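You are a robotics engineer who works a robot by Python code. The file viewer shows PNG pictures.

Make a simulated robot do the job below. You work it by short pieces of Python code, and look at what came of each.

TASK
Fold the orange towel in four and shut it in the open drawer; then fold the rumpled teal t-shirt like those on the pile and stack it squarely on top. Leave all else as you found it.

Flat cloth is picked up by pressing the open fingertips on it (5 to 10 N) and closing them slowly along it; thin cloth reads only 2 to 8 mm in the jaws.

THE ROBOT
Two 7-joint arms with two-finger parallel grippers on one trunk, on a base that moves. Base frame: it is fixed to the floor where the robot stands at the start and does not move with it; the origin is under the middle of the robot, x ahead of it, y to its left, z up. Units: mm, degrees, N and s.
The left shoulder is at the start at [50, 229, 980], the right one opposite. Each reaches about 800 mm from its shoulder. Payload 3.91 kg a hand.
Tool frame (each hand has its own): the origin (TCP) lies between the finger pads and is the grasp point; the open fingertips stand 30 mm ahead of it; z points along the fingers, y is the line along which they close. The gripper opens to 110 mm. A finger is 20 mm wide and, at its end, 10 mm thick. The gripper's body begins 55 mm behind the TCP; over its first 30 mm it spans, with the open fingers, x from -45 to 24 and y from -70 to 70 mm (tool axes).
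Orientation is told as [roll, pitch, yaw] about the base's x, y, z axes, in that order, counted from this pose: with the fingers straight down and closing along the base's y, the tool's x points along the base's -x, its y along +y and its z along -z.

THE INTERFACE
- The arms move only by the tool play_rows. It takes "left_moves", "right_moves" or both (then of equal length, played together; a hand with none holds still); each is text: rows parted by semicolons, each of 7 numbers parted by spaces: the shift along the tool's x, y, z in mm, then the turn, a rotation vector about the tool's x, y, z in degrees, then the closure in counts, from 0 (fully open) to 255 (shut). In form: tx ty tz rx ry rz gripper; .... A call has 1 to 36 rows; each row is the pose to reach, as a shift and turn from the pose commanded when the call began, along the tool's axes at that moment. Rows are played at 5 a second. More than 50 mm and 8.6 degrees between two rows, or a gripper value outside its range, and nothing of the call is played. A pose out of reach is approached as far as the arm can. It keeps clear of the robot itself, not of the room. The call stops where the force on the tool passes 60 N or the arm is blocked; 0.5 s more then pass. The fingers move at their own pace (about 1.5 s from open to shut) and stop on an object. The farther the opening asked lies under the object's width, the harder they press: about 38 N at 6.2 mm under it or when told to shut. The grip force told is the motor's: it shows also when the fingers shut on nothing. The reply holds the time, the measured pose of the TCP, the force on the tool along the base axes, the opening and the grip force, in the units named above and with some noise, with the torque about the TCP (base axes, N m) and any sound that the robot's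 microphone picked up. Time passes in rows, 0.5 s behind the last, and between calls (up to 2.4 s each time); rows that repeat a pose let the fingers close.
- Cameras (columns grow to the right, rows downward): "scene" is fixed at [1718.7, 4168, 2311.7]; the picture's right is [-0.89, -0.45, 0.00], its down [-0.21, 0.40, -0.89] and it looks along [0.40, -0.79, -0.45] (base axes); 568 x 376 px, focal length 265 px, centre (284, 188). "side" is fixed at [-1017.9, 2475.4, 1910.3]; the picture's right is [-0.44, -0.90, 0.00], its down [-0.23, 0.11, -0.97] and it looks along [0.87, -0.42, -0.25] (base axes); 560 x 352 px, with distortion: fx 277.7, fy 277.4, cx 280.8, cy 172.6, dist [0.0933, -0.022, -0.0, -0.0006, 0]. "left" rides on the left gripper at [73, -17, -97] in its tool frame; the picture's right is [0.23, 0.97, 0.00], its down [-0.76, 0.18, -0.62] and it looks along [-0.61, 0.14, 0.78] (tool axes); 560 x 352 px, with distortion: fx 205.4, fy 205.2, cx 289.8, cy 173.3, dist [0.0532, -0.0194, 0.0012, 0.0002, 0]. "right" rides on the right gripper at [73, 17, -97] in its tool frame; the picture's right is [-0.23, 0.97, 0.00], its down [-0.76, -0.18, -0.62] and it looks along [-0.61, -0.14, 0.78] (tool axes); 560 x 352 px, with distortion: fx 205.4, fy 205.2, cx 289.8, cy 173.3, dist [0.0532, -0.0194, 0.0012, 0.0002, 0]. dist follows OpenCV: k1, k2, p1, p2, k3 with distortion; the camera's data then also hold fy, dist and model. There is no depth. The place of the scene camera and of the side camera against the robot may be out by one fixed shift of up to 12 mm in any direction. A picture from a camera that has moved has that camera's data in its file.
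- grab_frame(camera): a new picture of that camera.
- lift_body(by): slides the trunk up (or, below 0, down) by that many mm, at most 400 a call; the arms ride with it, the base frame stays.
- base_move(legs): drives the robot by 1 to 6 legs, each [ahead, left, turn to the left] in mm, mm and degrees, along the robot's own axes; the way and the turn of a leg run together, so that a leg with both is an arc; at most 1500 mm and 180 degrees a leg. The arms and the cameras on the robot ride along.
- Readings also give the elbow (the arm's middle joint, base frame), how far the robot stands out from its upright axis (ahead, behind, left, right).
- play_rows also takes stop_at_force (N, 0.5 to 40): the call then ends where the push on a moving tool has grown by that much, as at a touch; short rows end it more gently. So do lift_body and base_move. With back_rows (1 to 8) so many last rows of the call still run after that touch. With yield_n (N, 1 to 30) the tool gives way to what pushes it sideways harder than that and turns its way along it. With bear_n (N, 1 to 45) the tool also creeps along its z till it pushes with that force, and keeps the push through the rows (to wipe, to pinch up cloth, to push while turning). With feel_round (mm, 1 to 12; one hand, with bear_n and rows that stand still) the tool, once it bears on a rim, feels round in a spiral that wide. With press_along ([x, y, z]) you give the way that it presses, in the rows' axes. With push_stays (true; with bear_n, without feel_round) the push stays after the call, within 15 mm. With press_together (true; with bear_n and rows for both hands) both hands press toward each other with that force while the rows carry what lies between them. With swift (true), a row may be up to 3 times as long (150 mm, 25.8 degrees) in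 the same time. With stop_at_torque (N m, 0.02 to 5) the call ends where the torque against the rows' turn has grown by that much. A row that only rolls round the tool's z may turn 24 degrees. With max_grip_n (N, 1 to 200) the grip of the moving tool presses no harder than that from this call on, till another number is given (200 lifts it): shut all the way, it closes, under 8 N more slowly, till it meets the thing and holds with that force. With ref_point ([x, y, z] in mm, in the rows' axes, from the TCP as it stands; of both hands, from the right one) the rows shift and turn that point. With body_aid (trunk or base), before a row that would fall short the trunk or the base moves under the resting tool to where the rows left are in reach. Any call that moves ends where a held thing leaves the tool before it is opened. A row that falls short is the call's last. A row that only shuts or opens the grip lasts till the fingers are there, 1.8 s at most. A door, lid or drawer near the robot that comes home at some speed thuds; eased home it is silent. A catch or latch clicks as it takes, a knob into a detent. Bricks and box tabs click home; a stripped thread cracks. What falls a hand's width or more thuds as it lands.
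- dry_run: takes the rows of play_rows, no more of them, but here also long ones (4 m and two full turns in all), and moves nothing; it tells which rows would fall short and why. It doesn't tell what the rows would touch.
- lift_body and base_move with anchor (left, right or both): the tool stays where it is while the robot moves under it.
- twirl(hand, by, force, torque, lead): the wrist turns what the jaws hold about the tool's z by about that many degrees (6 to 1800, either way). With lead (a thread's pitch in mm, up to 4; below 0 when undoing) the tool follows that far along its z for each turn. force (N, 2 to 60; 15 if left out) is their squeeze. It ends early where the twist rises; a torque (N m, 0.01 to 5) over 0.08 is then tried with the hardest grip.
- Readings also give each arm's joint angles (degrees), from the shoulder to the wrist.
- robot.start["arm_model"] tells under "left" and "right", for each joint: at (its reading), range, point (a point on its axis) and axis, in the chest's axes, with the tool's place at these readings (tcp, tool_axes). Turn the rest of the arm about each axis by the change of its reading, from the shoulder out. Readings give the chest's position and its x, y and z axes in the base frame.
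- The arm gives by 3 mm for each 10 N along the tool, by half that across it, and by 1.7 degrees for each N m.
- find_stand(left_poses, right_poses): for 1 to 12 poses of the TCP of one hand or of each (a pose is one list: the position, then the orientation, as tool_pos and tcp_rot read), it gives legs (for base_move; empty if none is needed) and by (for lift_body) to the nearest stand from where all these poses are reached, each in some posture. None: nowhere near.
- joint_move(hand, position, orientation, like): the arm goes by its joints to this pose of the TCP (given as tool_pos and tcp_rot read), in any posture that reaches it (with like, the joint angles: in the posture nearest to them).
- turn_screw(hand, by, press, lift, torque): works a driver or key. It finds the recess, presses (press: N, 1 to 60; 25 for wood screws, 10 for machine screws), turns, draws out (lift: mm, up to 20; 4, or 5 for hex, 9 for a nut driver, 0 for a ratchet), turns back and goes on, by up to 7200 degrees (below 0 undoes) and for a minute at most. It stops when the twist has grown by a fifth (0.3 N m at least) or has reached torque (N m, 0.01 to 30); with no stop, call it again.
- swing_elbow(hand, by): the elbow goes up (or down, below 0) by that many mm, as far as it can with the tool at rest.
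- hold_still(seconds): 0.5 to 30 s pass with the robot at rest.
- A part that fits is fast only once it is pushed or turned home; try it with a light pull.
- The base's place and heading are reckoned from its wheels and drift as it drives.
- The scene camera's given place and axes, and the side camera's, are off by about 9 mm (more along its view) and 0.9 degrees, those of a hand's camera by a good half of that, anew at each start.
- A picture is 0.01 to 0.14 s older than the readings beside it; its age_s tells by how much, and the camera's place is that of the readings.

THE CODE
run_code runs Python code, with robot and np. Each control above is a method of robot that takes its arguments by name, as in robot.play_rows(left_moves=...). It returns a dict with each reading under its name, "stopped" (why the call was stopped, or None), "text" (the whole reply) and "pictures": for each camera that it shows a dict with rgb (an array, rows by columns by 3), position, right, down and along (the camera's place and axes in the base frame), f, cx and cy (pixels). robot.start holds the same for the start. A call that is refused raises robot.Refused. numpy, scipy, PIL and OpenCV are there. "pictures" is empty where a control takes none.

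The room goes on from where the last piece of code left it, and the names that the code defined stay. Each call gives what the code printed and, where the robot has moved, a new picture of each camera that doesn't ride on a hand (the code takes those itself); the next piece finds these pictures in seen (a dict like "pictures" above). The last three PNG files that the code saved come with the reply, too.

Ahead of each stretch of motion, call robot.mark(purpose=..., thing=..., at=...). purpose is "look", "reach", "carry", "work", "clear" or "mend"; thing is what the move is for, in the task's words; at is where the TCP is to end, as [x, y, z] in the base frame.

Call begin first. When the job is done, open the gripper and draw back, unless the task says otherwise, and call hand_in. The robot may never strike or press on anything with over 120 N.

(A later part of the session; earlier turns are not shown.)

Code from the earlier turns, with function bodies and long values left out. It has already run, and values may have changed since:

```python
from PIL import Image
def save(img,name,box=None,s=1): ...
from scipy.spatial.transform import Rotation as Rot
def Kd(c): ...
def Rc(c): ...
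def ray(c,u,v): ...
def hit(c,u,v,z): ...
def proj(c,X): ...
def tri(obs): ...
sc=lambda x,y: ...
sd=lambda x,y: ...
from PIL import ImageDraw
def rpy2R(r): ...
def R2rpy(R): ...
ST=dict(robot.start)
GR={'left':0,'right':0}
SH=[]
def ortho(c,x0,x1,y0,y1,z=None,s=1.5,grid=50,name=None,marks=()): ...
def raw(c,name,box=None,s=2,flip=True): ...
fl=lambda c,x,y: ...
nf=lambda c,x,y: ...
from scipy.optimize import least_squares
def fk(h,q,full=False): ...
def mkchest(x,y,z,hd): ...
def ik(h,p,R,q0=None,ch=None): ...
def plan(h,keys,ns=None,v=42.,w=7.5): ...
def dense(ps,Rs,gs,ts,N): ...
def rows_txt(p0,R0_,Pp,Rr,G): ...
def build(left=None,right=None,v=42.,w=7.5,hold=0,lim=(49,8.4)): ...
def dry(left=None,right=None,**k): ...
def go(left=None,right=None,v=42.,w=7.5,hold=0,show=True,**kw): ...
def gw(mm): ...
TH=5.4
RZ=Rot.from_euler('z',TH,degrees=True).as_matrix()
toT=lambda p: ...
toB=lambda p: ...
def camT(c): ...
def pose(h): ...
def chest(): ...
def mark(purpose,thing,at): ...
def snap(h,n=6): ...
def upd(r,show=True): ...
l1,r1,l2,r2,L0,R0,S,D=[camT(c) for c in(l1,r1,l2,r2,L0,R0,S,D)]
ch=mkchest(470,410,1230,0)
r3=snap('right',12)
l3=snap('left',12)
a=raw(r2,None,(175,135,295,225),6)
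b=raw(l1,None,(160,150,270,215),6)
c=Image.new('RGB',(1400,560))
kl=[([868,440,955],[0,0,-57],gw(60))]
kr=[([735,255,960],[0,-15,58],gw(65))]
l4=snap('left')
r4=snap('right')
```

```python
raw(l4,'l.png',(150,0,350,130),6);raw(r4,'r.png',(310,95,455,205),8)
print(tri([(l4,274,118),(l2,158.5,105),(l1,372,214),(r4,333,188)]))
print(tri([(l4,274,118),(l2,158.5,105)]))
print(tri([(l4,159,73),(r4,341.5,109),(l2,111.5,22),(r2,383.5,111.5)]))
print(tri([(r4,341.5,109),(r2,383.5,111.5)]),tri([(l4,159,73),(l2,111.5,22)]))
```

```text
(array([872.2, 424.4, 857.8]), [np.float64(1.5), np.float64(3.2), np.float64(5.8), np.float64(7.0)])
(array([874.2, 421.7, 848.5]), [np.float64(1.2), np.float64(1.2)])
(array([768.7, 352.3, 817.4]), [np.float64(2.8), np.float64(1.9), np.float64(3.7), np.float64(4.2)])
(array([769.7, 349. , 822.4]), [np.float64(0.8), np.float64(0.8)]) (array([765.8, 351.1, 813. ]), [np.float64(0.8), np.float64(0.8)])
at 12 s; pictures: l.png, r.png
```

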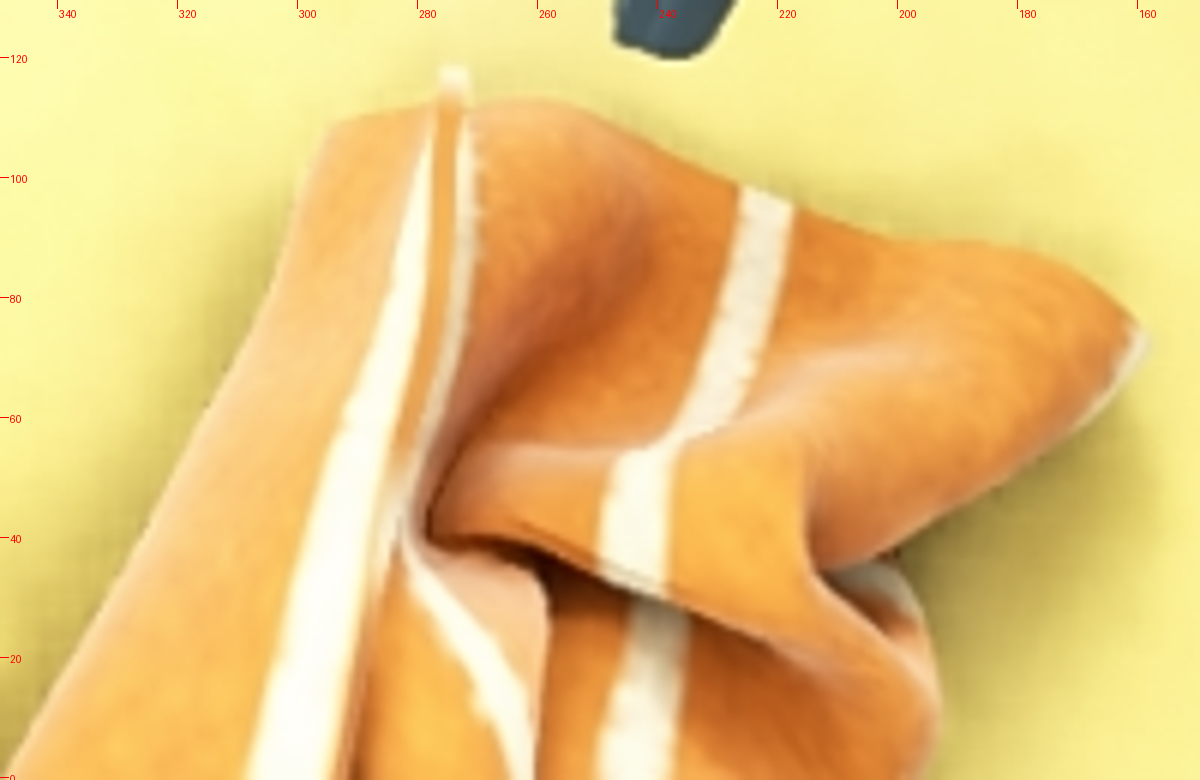

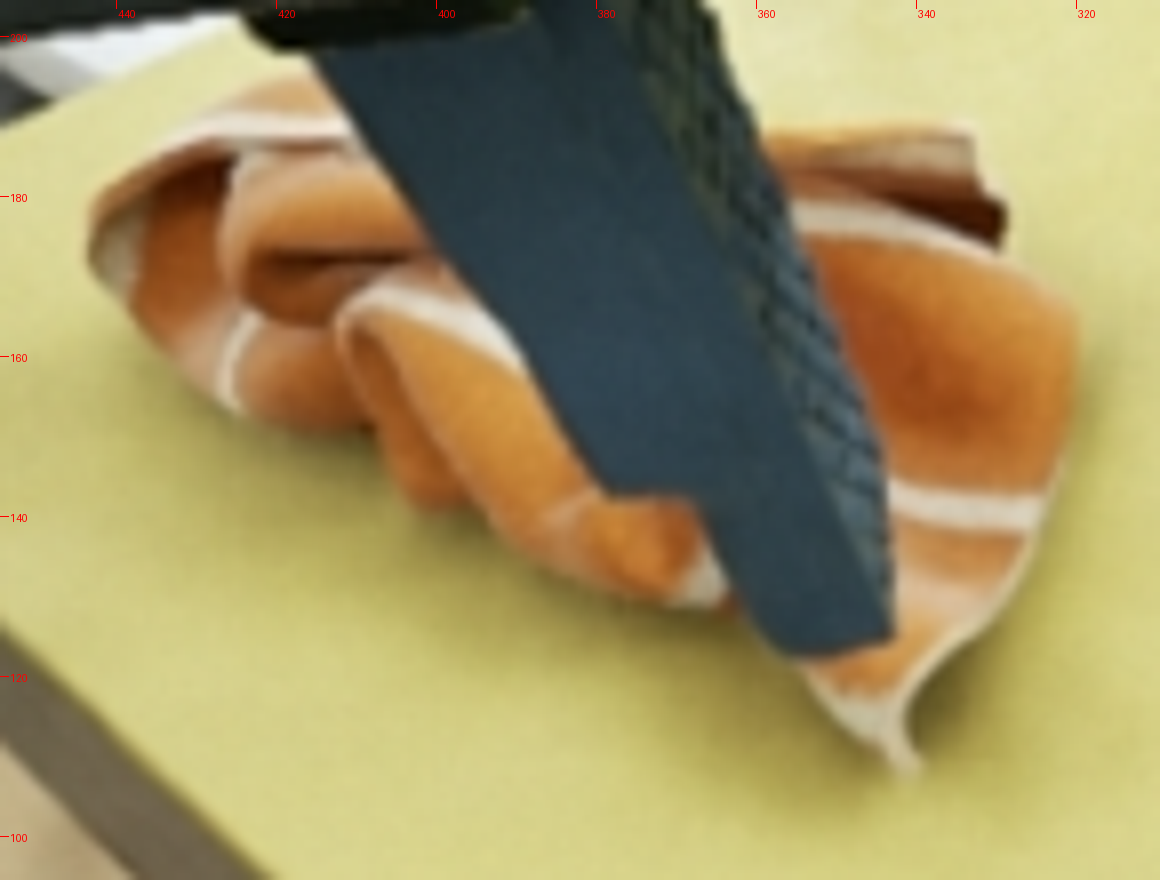

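```python
def rawm(c,name,box,s,pts=(),lines=()):
    im=raw(c,None,box,s);d=ImageDraw.Draw(im)
    f=lambda uv:(im.width-(uv[0]+.5-box[0])*s,im.height-(uv[1]+.5-box[1])*s)
    for p in pts:
        x,y=f(proj(c,p)[0]);d.ellipse([x-4,y-4,x+4,y+4],outline=(255,0,255),width=2)
    for ln in lines: d.line([f(u) for u in proj(c,ln)],fill=(255,0,255),width=1)
    if name: im.save(name)
    return im
def tips(p,R,w):
    return [[p+R@np.array([x,s*y,30.]) for x,y in[(10,w/2),(-10,w/2),(-10,w/2+10),(10,w/2+10),(10,w/2)]] for s in(1,-1)]
rawm(l4,'l.png',(200,100,380,200),6,lines=tips(*l4['pose'],l4['w']));rawm(r4,'r.png',(200,100,380,200),6,lines=tips(*r4['pose'],r4['w']))
_go=go
def go(left=None,right=None,check=True,**k):
    if check:
        out=build(left,right,k.get('v',42.),k.get('w',7.5));N=len(next(iter(out.values()))[0]);idx=np.unique(np.linspace(0,N-1,min(N,36)).round().astype(int))
        r=robot.dry_run(**{h+'_moves':rows_txt(*pose(h),*[x[idx] for x in o]) for h,o in out.items()})
        if 'fall short' in r['text'] and 'no row' not in r['text']: raise RuntimeError('dry: '+r['text'])
    return _go(left,right,**k)
dry([([865,435,905],None,None)])
```

```text
dry 2 every row is in reach
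at 12 s; pictures: scene, side, l.png, r.png
```

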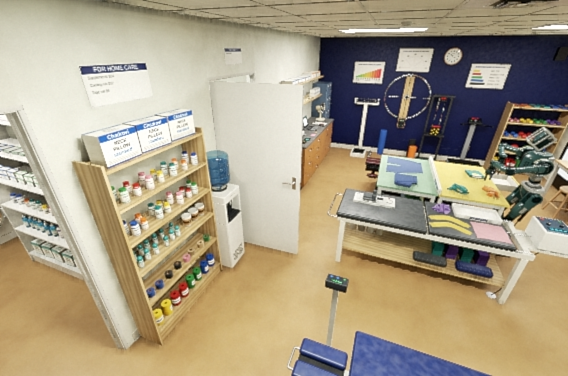

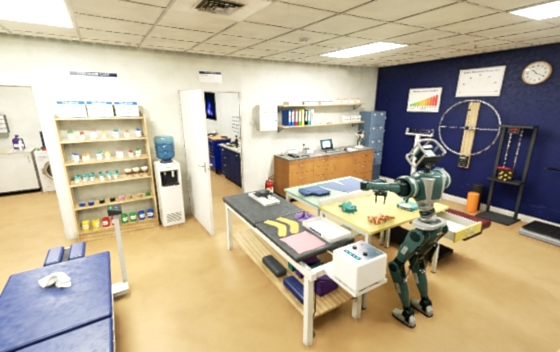

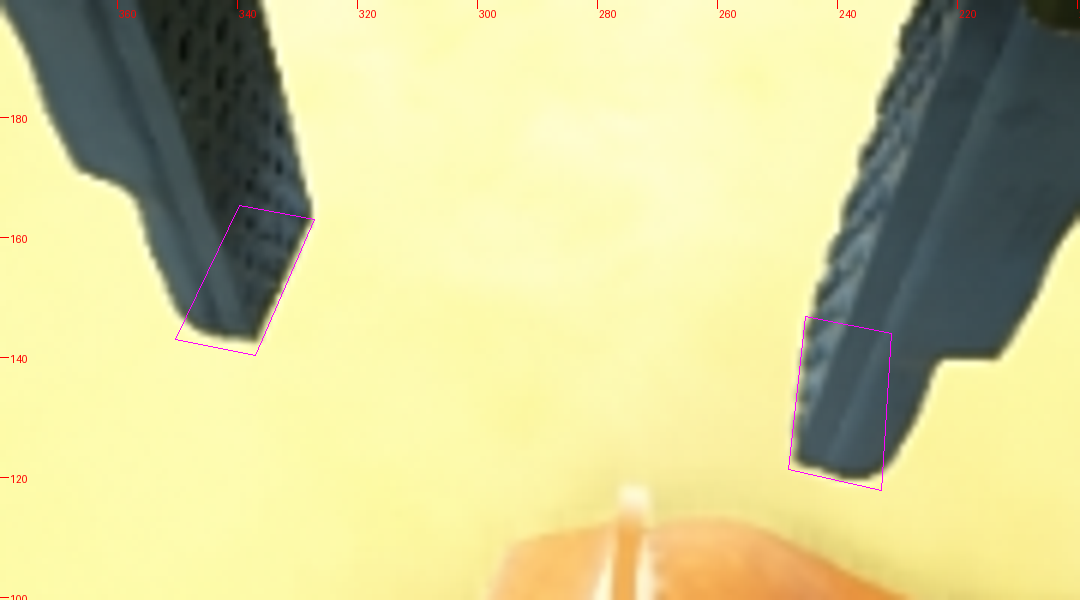

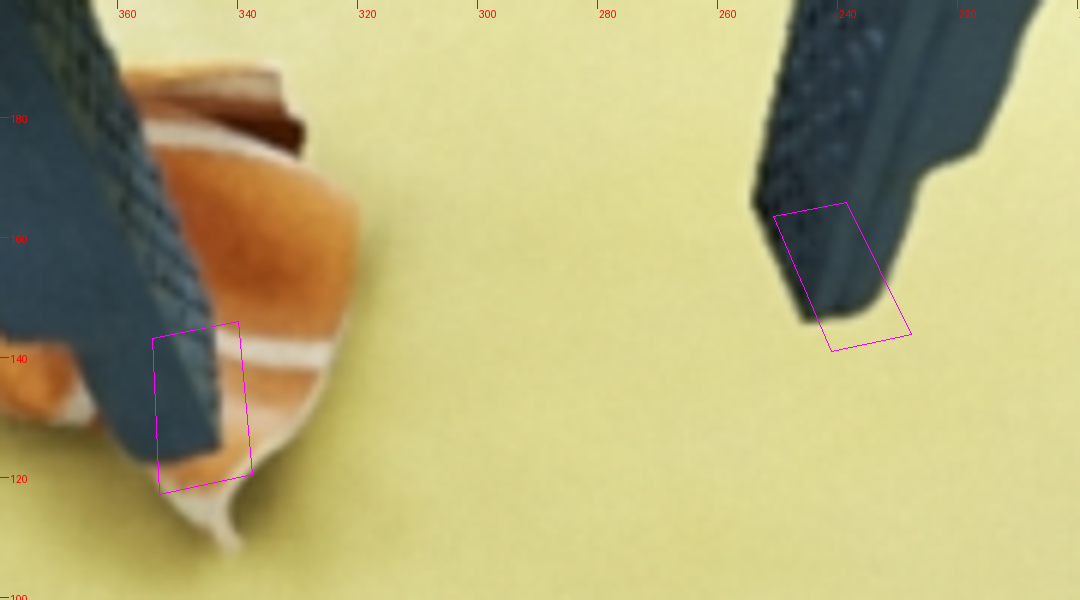

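```python
for c,h in((l1,'left'),(l2,'left'),(L0,'left'),(r1,'right'),(r2,'right'),(R0,'right')): c['name']=h
CAL={'left':np.zeros(6),'right':np.zeros(6)}
_Rc=Rc
def fixc(c,x=None):
    if c.get('name') not in CAL: return c
    x=CAL[c['name']] if x is None else x
    if 'orig' not in c: c['orig']=(np.array(c['position']),_Rc(c))
    p,R=c['orig'];d=dict(c);R2=R@Rot.from_rotvec(np.radians(x[3:])).as_matrix()
    d['position']=p+R@x[:3];d['right'],d['down'],d['along']=R2.T;return d
OBS=[[fl(l1,1081,507),fl(r1,531,322),fl(r2,993,401)],
 [fl(l1,76,375),fl(l2,390,628),fl(r4,127,366)],
 [fl(r1,577,585),nf(R0,509,216)],[fl(r1,573,570),nf(R0,520,241)],[fl(r1,574,601),nf(R0,527,164)],
 [(l4,274,118),(l2,158.5,105),(l1,372,214),(r4,333,188)],
 [(l4,159,73),(r4,341.5,109),(l2,111.5,22),(r2,383.5,111.5),(l1,353,170.5)],
 [(l4,221.5,97),(l2,140,64),(l1,355,187),(r4,324.5,140.5)],
 [(l2,214,56),(r2,487,98),(l1,420,189)],
 [fl(r3,664,672),fl(r2,603,403)],[fl(r3,859,568),fl(r2,746,351)],[fl(r3,574,470),fl(r2,551,303)],
 [fl(l3,560,523),fl(r3,50,513),fl(l2,624,351),fl(l4,178,488)],
 [fl(l3,622,505),fl(r3,116,468),fl(l4,247,392)],
 [fl(l3,529,500),fl(l4,111,502),fl(l2,600,339)],
 [fl(l1,344,531),nf(L0,810,208),fl(r1,88,650),fl(r2,306,667)]]
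FT=[(l4,[0,l4['w']/2,30],(332,153.2)),(l4,[9,-l4['w']/2,30],(247,123)),(r4,[0,-r4['w']/2,30],(249.7,156)),(r4,[9,r4['w']/2,30],(343,125))]
X0=np.array([tri(o)[0] for o in OBS])
def res(x):
    cal={'left':x[:6],'right':x[6:12]};X=x[12:].reshape(-1,3);r=[]
    for o,P_ in zip(OBS,X):
        for c,u,v in o: r+=list((proj(fixc(c,cal[c['name']]),P_)[0]-(u,v))/1.2)
    for c,t,uv in FT: r+=list((proj(fixc(c,cal[c['name']]),c['pose'][0]+c['pose'][1]@t)[0]-uv)/0.7)
    for h in cal: r+=list(cal[h][:3]/3)+list(cal[h][3:]/0.5)
    return np.array(r)
x0=np.r_[np.zeros(12),X0.ravel()];s=least_squares(res,x0,loss='soft_l1')
print(np.sqrt(np.mean(res(x0)**2)),np.sqrt(np.mean(res(s.x)**2)),s.x[:12].round(2));print(s.x[12:].reshape(-1,3).round(1))
```

```text
1.7120979639993517 0.6016025276105027 [-0.87 -1.18  0.78 -0.23  0.61 -0.39 -3.46 -0.69  1.75  0.79  0.18 -0.21]
[[ 703.2 -395.   787.5]
 [ 690.3  763.8  792.8]
 [ 370.8 -333.4  783.2]
 [ 384.3 -334.   782. ]
 [ 370.5 -334.1  691. ]
 [ 874.   426.2  854.7]
 [ 769.2  351.   809.3]
 [ 828.6  377.1  800.6]
 [ 771.6  519.   840.5]
 [ 790.1   69.7  820. ]
 [ 820.5 -125.   821.8]
 [ 960.1   91.4  822.5]
 [1043.6  601.8  803.4]
 [1073.3  544.8  817.6]
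 [1061.4  636.7  798.8]
 [ 729.2  730.8   -3. ]]
at 12 s; pictures: none, as the robot has not moved
```

```python
CAL={'left':s.x[:6].copy(),'right':s.x[6:12].copy()}
l1,r1,l2,r2,L0,R0,l3,r3,l4,r4=[fixc(c) for c in(l1,r1,l2,r2,L0,R0,l3,r3,l4,r4)]
_snap=snap
def snap(h,n=6):
    c=fixc(_snap(h,n));SH[-1]=c;return c
ZT=795.
mark('reach','orange towel',[867,437,897])
go([([867,437,897],[0,0,-53],gw(40))])
l5=snap('left')
rawm(l5,'l.png',(190,20,390,190),5,pts=[[874,426.2,854.7]],lines=tips(np.array([867,437,868.]),l5['pose'][1],l5['w']))
r5=snap('right');rawm(r5,'r.png',(290,100,450,230),6,pts=[[874,426.2,854.7]],lines=tips(*l5['pose'],l5['w']))
```

```text
t 13.1 stopped None chestT [ 465.  410. 1229.] hd 0.1
  left [867.4 436.8 896.3] [  0.    0.4 -53.2] F [0.2 0.3 0.2] w 40.3 0.0 q [  75.   19.  -98.   98. -106.   79. -152.] el [ 802.  723. 1149.]
  right [759.6 238.4 987.3] [  1.4 -12.7  48.3] F [-0.4  0.   0.5] w 67.7 0.0 q [  86.   63. -101.  144. -109.   72. -146.] el [ 673.  -87. 1214.]
  >> left joints allow a turn about the tool's z of: [20.0, -350.0]
at 13 s; pictures: scene, side, l.png, r.png
```

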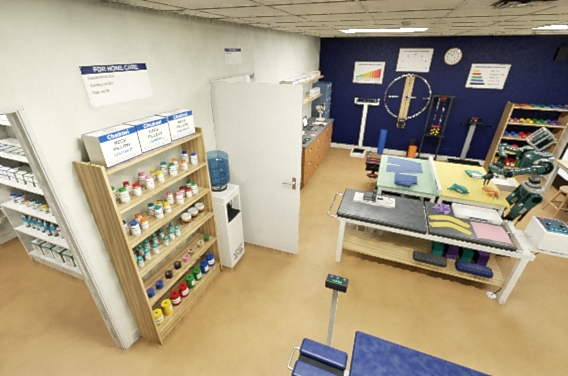

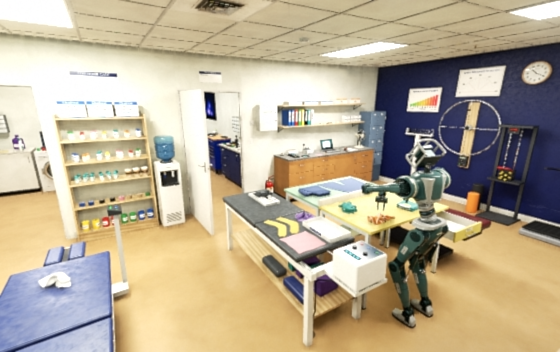

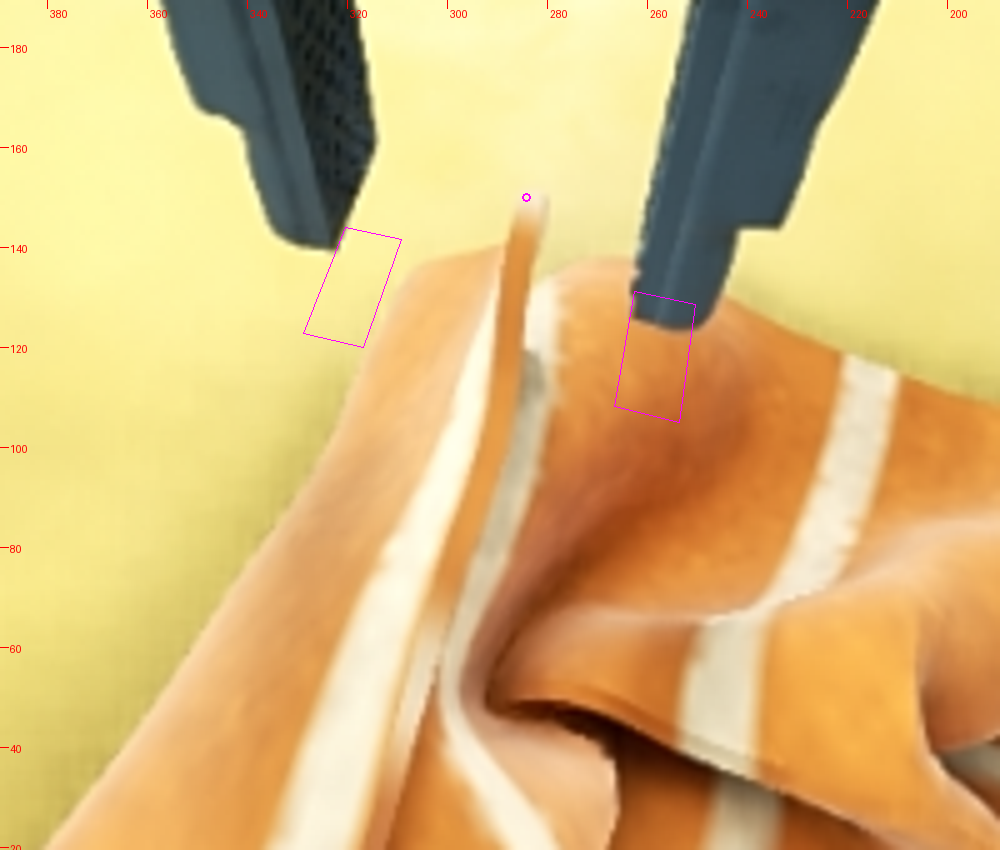

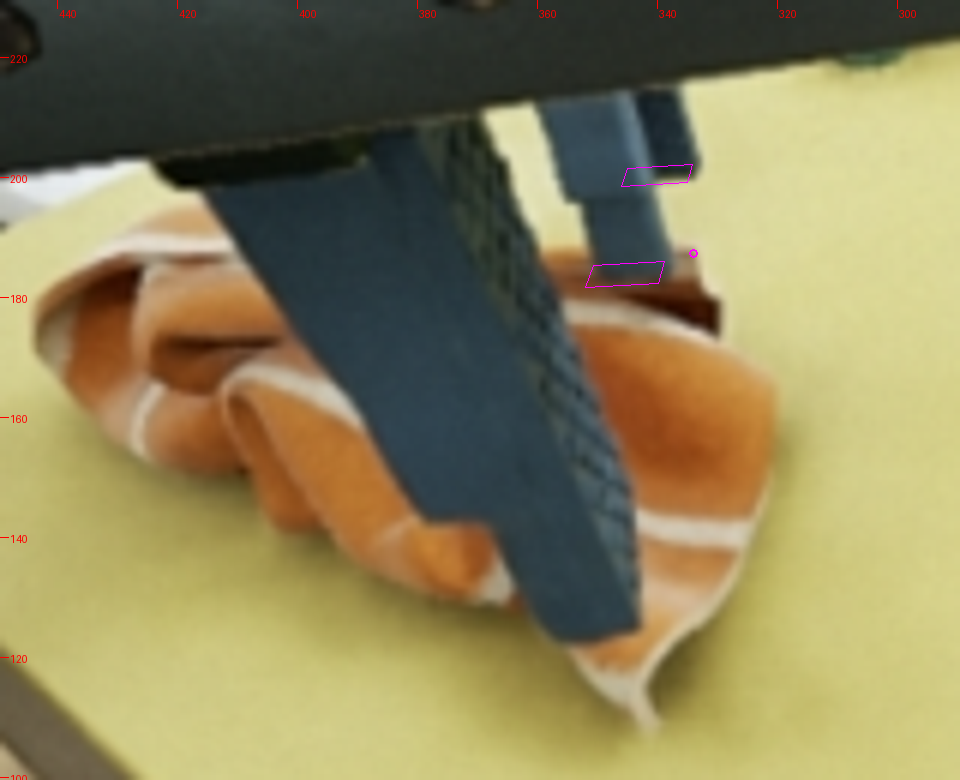

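```python
print(tri([(l5,281,131),(r5,331,174)]),tri([(l5,283,112),(r5,345,177.5)]),tri([(l5,283,150),(r5,333.5,187.5)]))
mark('reach','orange towel',[867,436,866])
go([([867,436,866],[0,0,-53],gw(36))],v=20)
def grip(left=None,right=None,n=1,**kw):
    a={}
    for h,g in(('left',left),('right',right)):
        if g is not None:
            a[h+'_moves']='; '.join('0 0 0 0 0 0 %d'%round(GR[h]+(g-GR[h])*(i+1)/n) for i in range(n));GR[h]=g
    return upd(robot.play_rows(**a,**kw))
grip(left=255)
l6=snap('left');r6=snap('right');raw(l6,'l.png',(190,20,390,190),5);raw(r6,'r.png',(290,100,450,230),6)
```

```text
(array([871. , 424.7, 826.3]), [np.float64(0.6), np.float64(0.6)]) (array([855.2, 440.8, 839. ]), [np.float64(0.5), np.float64(0.5)]) (array([873.8, 425.4, 855.3]), [np.float64(0.6), np.float64(0.6)])
t 13.9 stopped None chestT [ 465.  410. 1229.] hd 0.1
  left [866.8 436.2 866.4] [ -0.1  -0.1 -52.9] F [-0.  -0.3  0. ] w 37.4 0.0 q [  72.   19. -100.   95. -109.   76. -153.] el [ 799.  719. 1134.]
  right [759.7 238.4 987.3] [  1.4 -12.7  48.3] F [-0.3 -0.1  0.4] w 67.7 0.1 q [  86.   63. -101.  144. -109.   72. -146.] el [ 673.  -87. 1214.]
  >> left joints allow a turn about the tool's z of: [20.0, -360.0]
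t 14.9 stopped None chestT [ 465.  410. 1229.] hd 0.1
  left [866.8 436.2 866.4] [ -0.2  -0.1 -52.8] F [-0.1 -0.2  0.2] w 2.9 37.9 q [  72.   19. -100.   95. -109.   76. -153.] el [ 799.  720. 1134.]
  right [759.7 238.4 987.2] [  1.4 -12.7  48.3] F [-0.3 -0.1  0.2] w 67.7 0.0 q [  86.   63. -101.  144. -109.   72. -146.] el [ 673.  -87. 1214.]
  >> left joints allow a turn about the tool's z of: [20.0, -360.0]
at 15 s; pictures: scene, side, l.png, r.png
```

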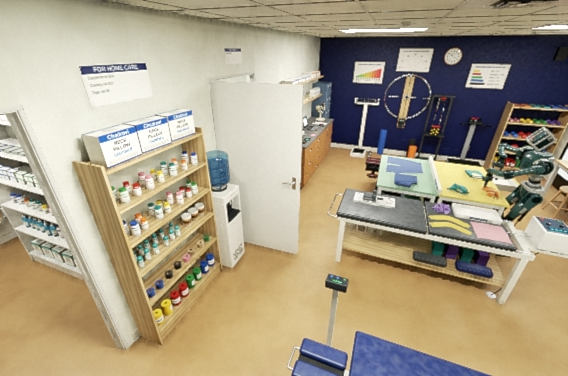

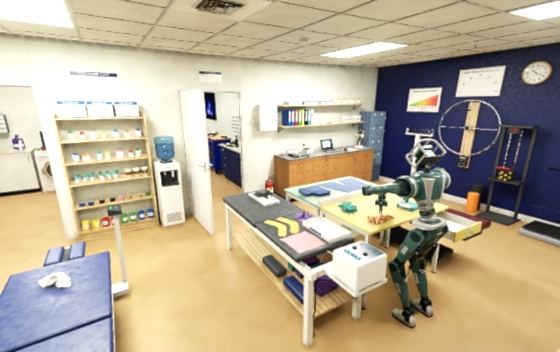

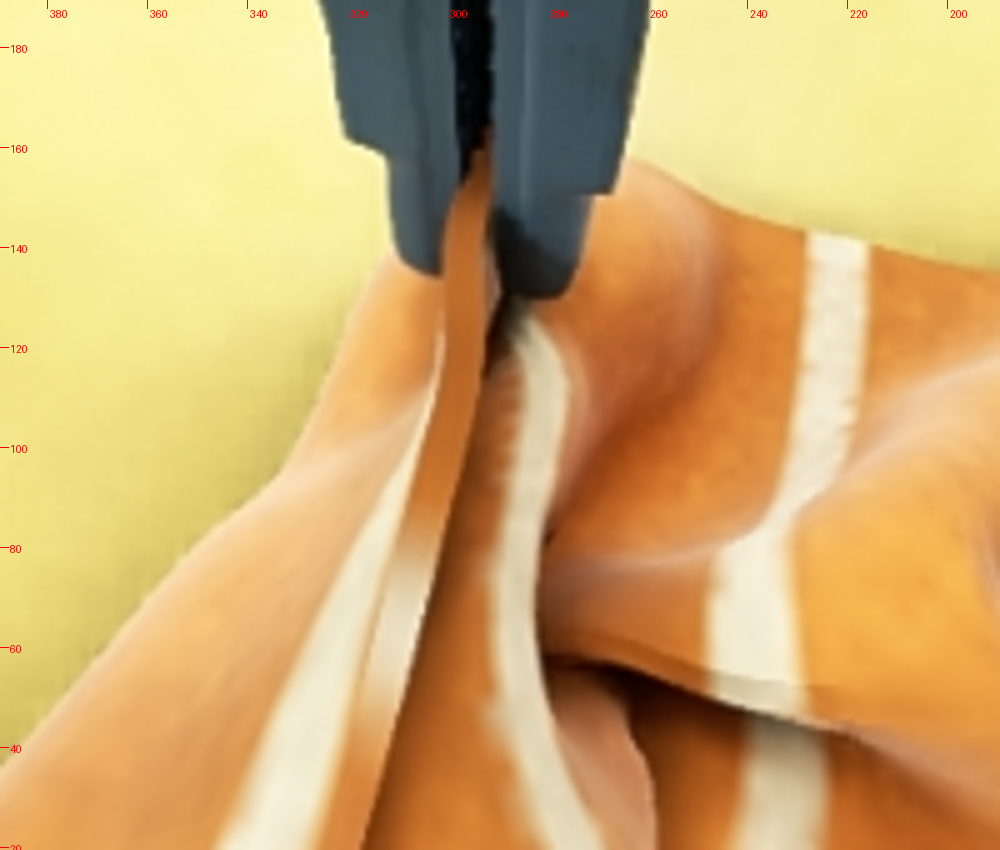

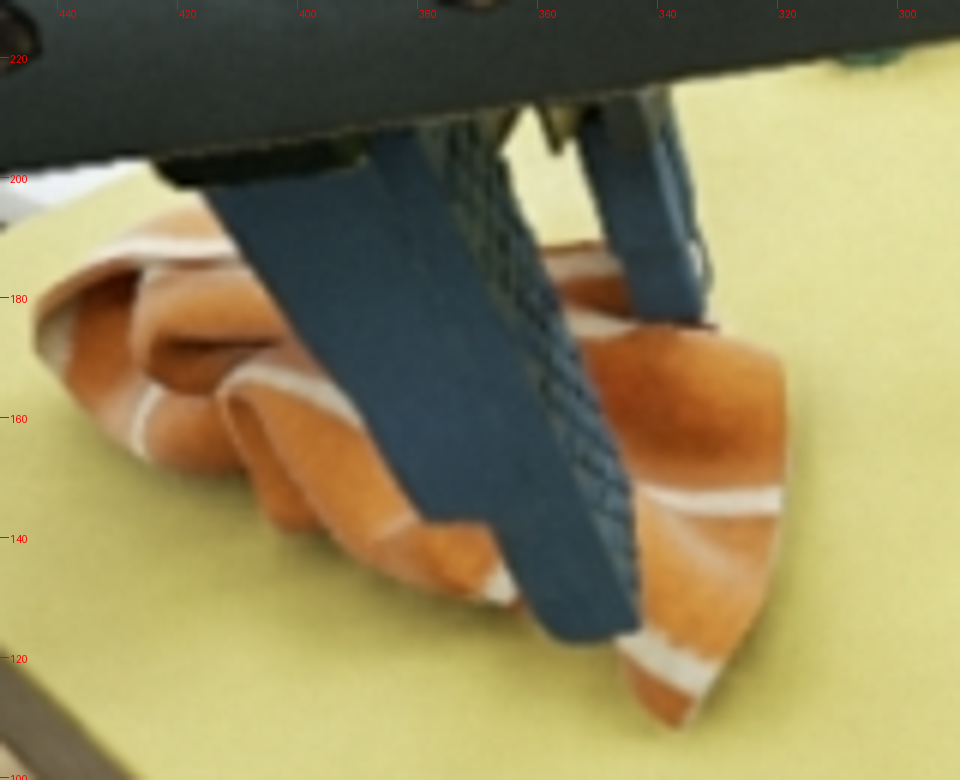

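```python
mark('work','orange towel',[885,520,915])
go([([885,520,915],[0,0,-57],None)],[([775,285,935],[0,-8,52],gw(65))],v=22)
l7=snap('left');r7=snap('right');raw(l7,'l.png',(100,0,400,230),4);raw(r7,'r.png',(200,40,480,230),4)
```

```text
t 16.6 stopped None chestT [ 465.  410. 1229.] hd 0.1
  left [885.1 519.9 915.1] [ -0.2  -0.1 -56.8] F [ 0.4 -0.2  0. ] w 2.9 38.4 q [  78.   33.  -98.  104. -103.   78. -165.] el [ 777.  793. 1170.]
  right [774.5 284.8 935.6] [-0.4 -7.9 52.2] F [0.1 0.1 0.3] w 64.4 0.0 q [  80.   46. -104.  134. -115.   74. -141.] el [ 740.  -29. 1185.]
  >> left joints allow a turn about the tool's z of: [10.0, -360.0] | right joints allow a turn about the tool's z of: [340.0, -50.0]
at 17 s; pictures: scene, side, l.png, r.png
```

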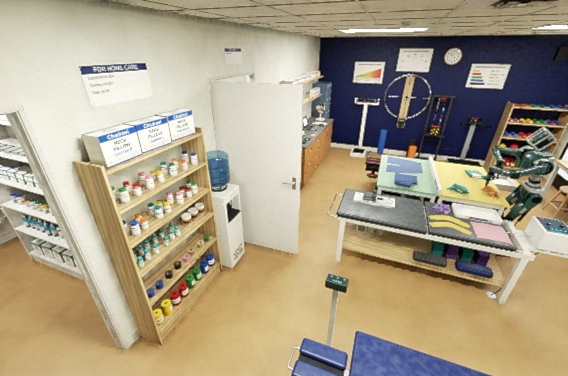

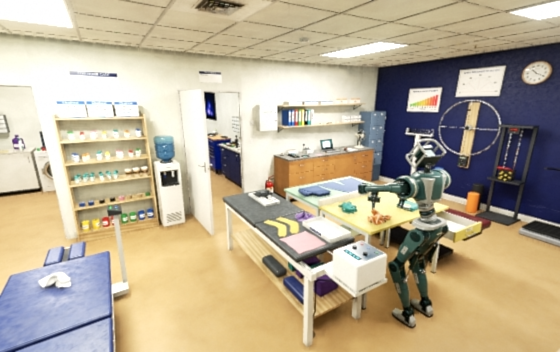

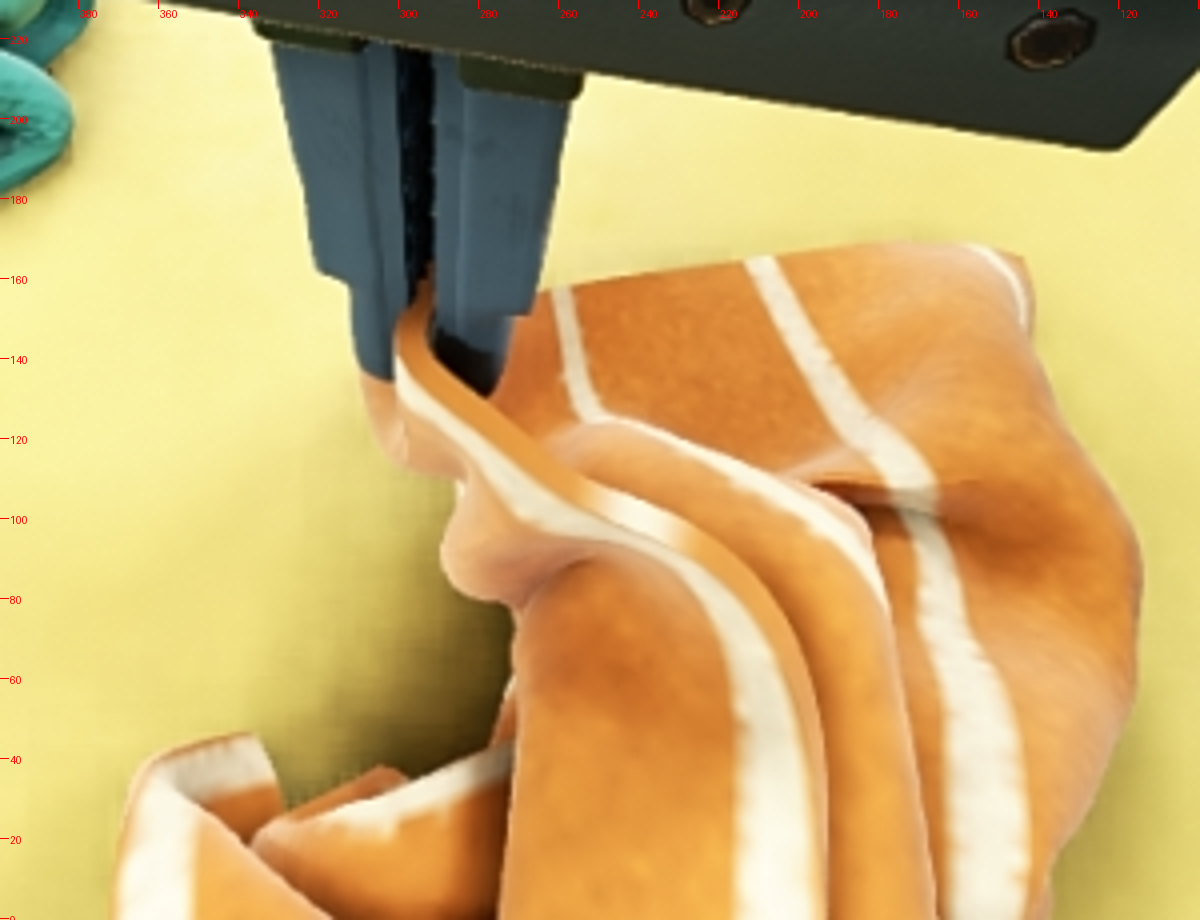

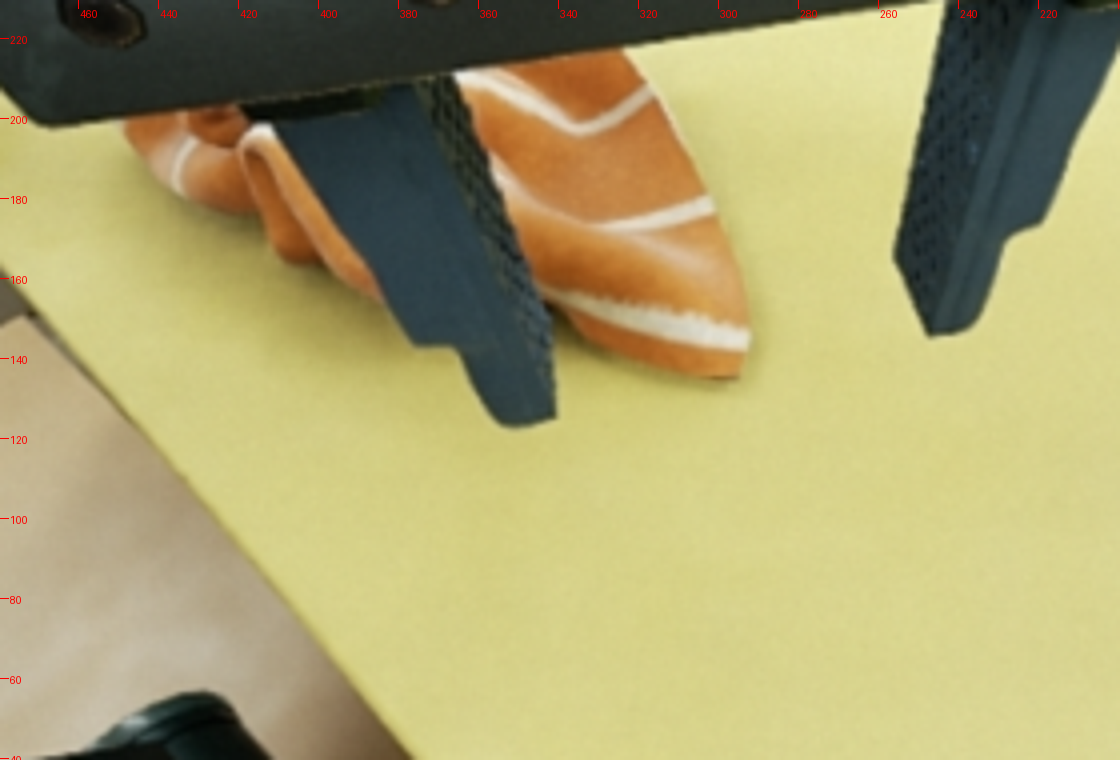

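```python
print(tri([(l7,259,157.5),(r7,316.5,207)]),tri([(l7,210,165),(r7,302,178.5)]),tri([(l7,154,168),(r7,292.5,145)]),tri([(l7,143.5,165),(r7,295,135.5)]))
r7=snap('right',16);l7=snap('left',16)
raw(r7,'r.png',(275,120,375,220),10);raw(l7,'l.png',(100,90,220,190),8)
```

```text
(array([905.7, 452.5, 813.8]), [np.float64(0.8), np.float64(0.8)]) (array([875.7, 392.8, 802.9]), [np.float64(0.6), np.float64(0.6)]) (array([832.7, 338.8, 804.1]), [np.float64(2.0), np.float64(2.0)]) (array([821.2, 332.5, 802. ]), [np.float64(1.1), np.float64(1.1)])
at 17 s; pictures: r.png, l.png
```

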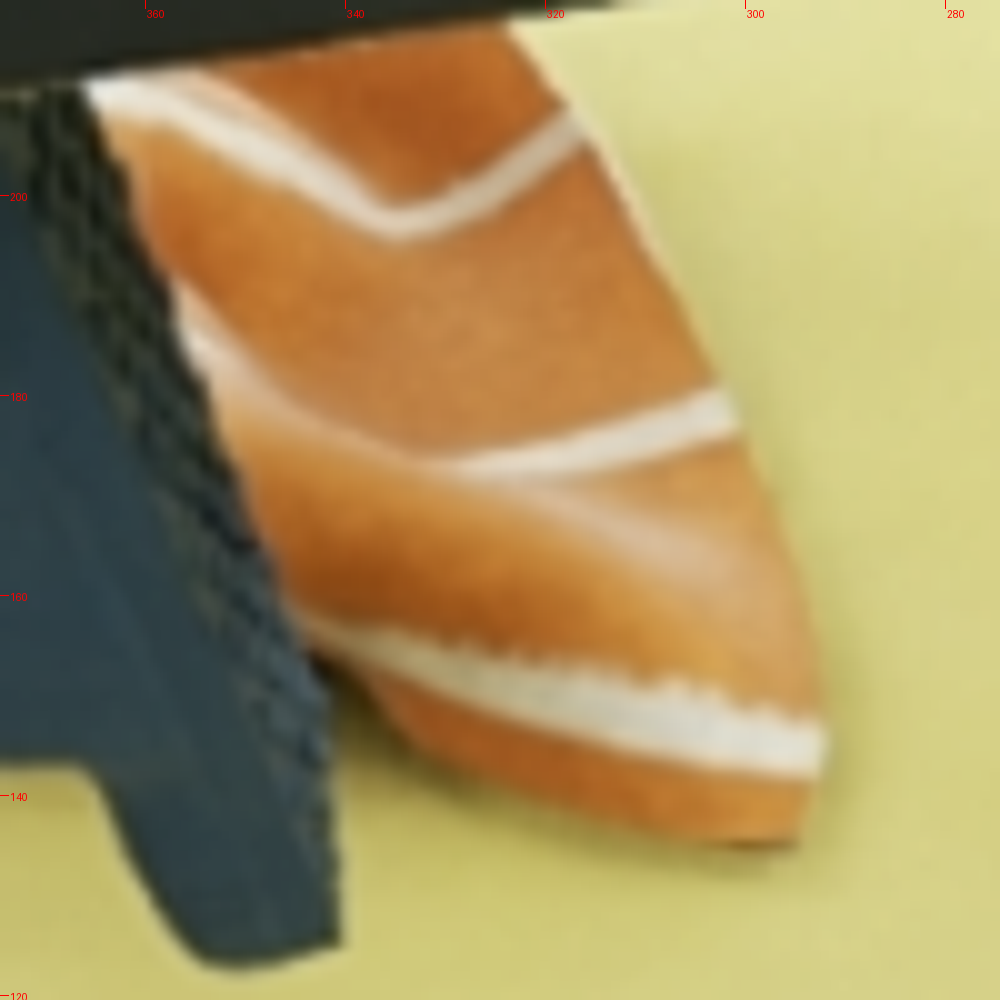

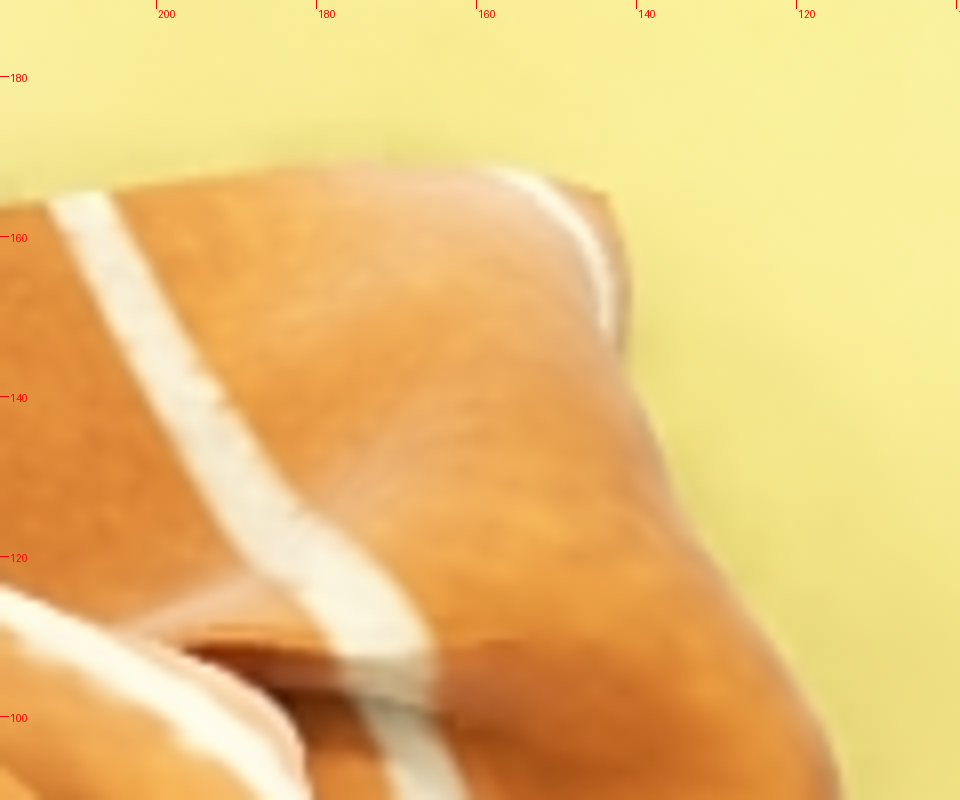

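```python
print(hit(r7,333,145,799),hit(r7,310,137,799))
mark('reach','orange towel',[827,363,840])
go(right=[([822,352,880],[0,0,70],gw(52)),([827,363,845],[0,0,73],gw(50))],v=30)
r8=snap('right');rawm(r8,'r.png',(180,40,420,220),5,lines=tips(np.array([827,363,828.]),r8['pose'][1],r8['w']))
```

```text
[803.69714438 384.41352373 799.        ] [813.51801867 350.77496082 799.        ]
t 18.5 stopped None chestT [ 465.  410. 1229.] hd 0.1
  left [885.  519.8 914.8] [ -0.2  -0.1 -56.8] F [ 0.3 -0.4 -0.1] w 2.9 38.2 q [  78.   33.  -98.  104. -103.   78. -164.] el [ 778.  793. 1170.]
  right [827.5 363.  844.5] [ 0.3 -0.2 72.8] F [-0.2 -0.1  0.1] w 49.7 0.0 q [  74.   22. -108.  103. -111.   70. -166.] el [ 797.   83. 1141.]
  >> right joints allow a turn about the tool's z of: [360.0, -10.0]
at 19 s; pictures: scene, side, r.png
```

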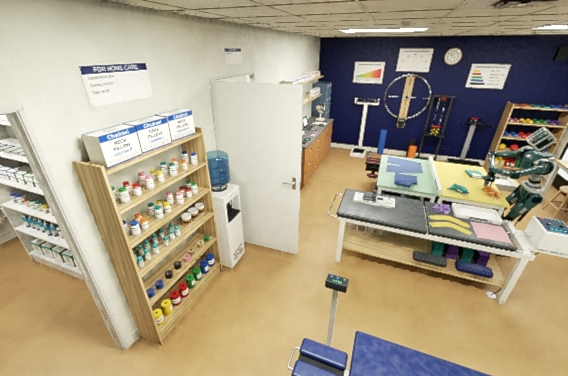

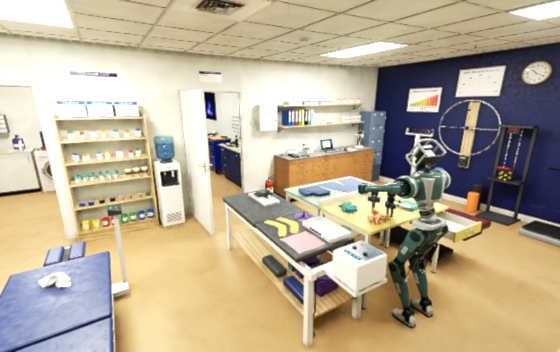

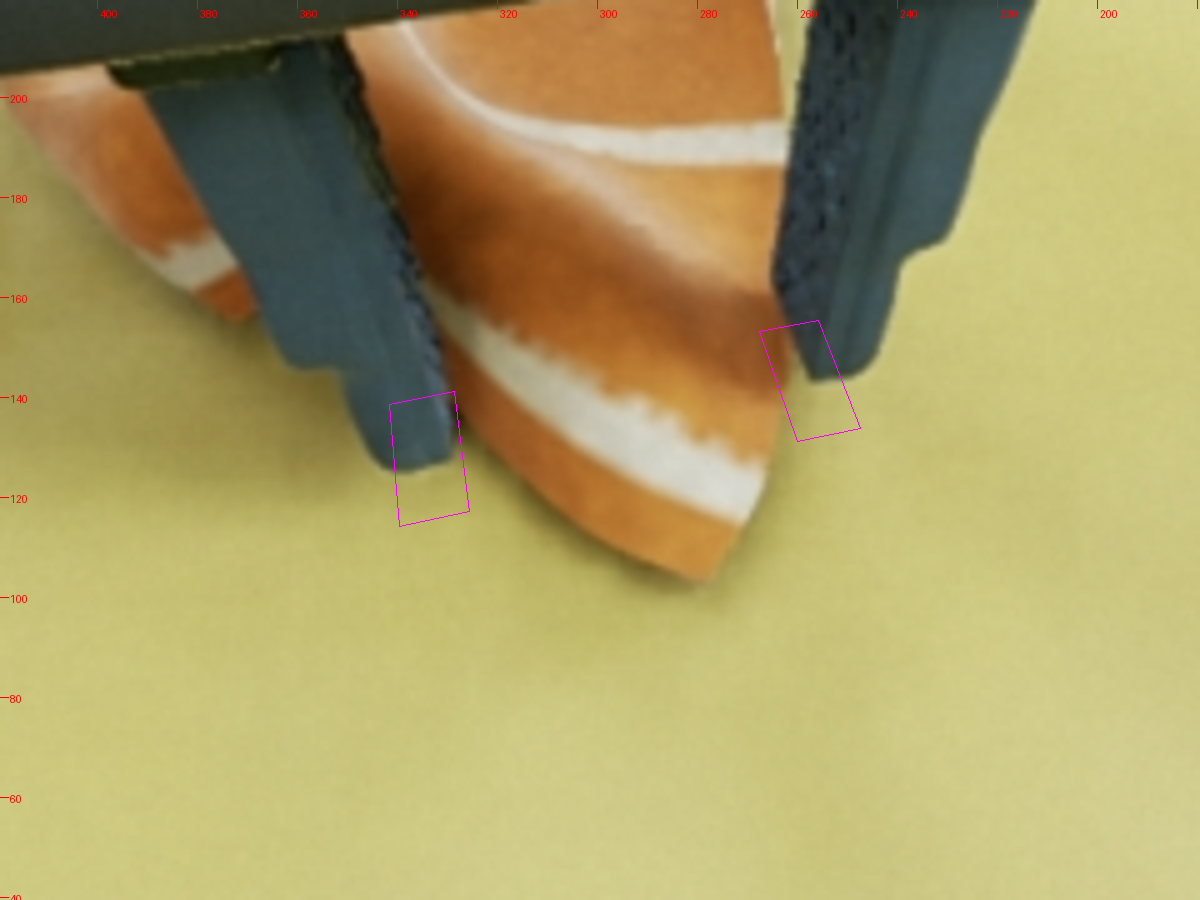

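```python
def pinch(hs,n=6,f=5,pre=4,sh=None,g=255,**kw):
    a={}
    for h in hs:
        d=np.zeros(3) if not sh or h not in sh else pose(h)[1].T@np.array(sh[h],float)
        rows=['%.1f %.1f %.1f 0 0 0 %d'%(*d,GR[h])]*pre+['%.1f %.1f %.1f 0 0 0 %d'%(*d,round(GR[h]+(g-GR[h])*(i+1)/n)) for i in range(n)]
        a[h+'_moves']='; '.join(rows);GR[h]=g
    return upd(robot.play_rows(**a,bear_n=f,**kw))
mark('reach','orange towel',[827,359,825])
pinch(['right'],pre=6,sh={'right':[0,-4,-8]})
r9=snap('right');l9=snap('left');raw(r9,'r.png',(180,40,420,220),5);raw(l9,'l.png',(60,0,400,230),3)
```

```text
t 22.7 stopped None chestT [ 465.  410. 1229.] hd 0.1
  left [885.  519.9 914.9] [ -0.1  -0.1 -56.8] F [ 0.3 -0.5  0.1] w 2.9 38.4 q [  78.   33.  -98.  104. -103.   78. -164.] el [ 778.  793. 1170.]
  right [827.  359.5 833.9] [ 0.2 -0.4 72.7] F [0.3 0.1 4.9] w 4.3 38.0 q [  73.   22. -109.  102. -112.   69. -166.] el [ 795.   82. 1136.]
  >> right joints allow a turn about the tool's z of: [360.0, -10.0]
at 23 s; pictures: scene, side, r.png, l.png
```

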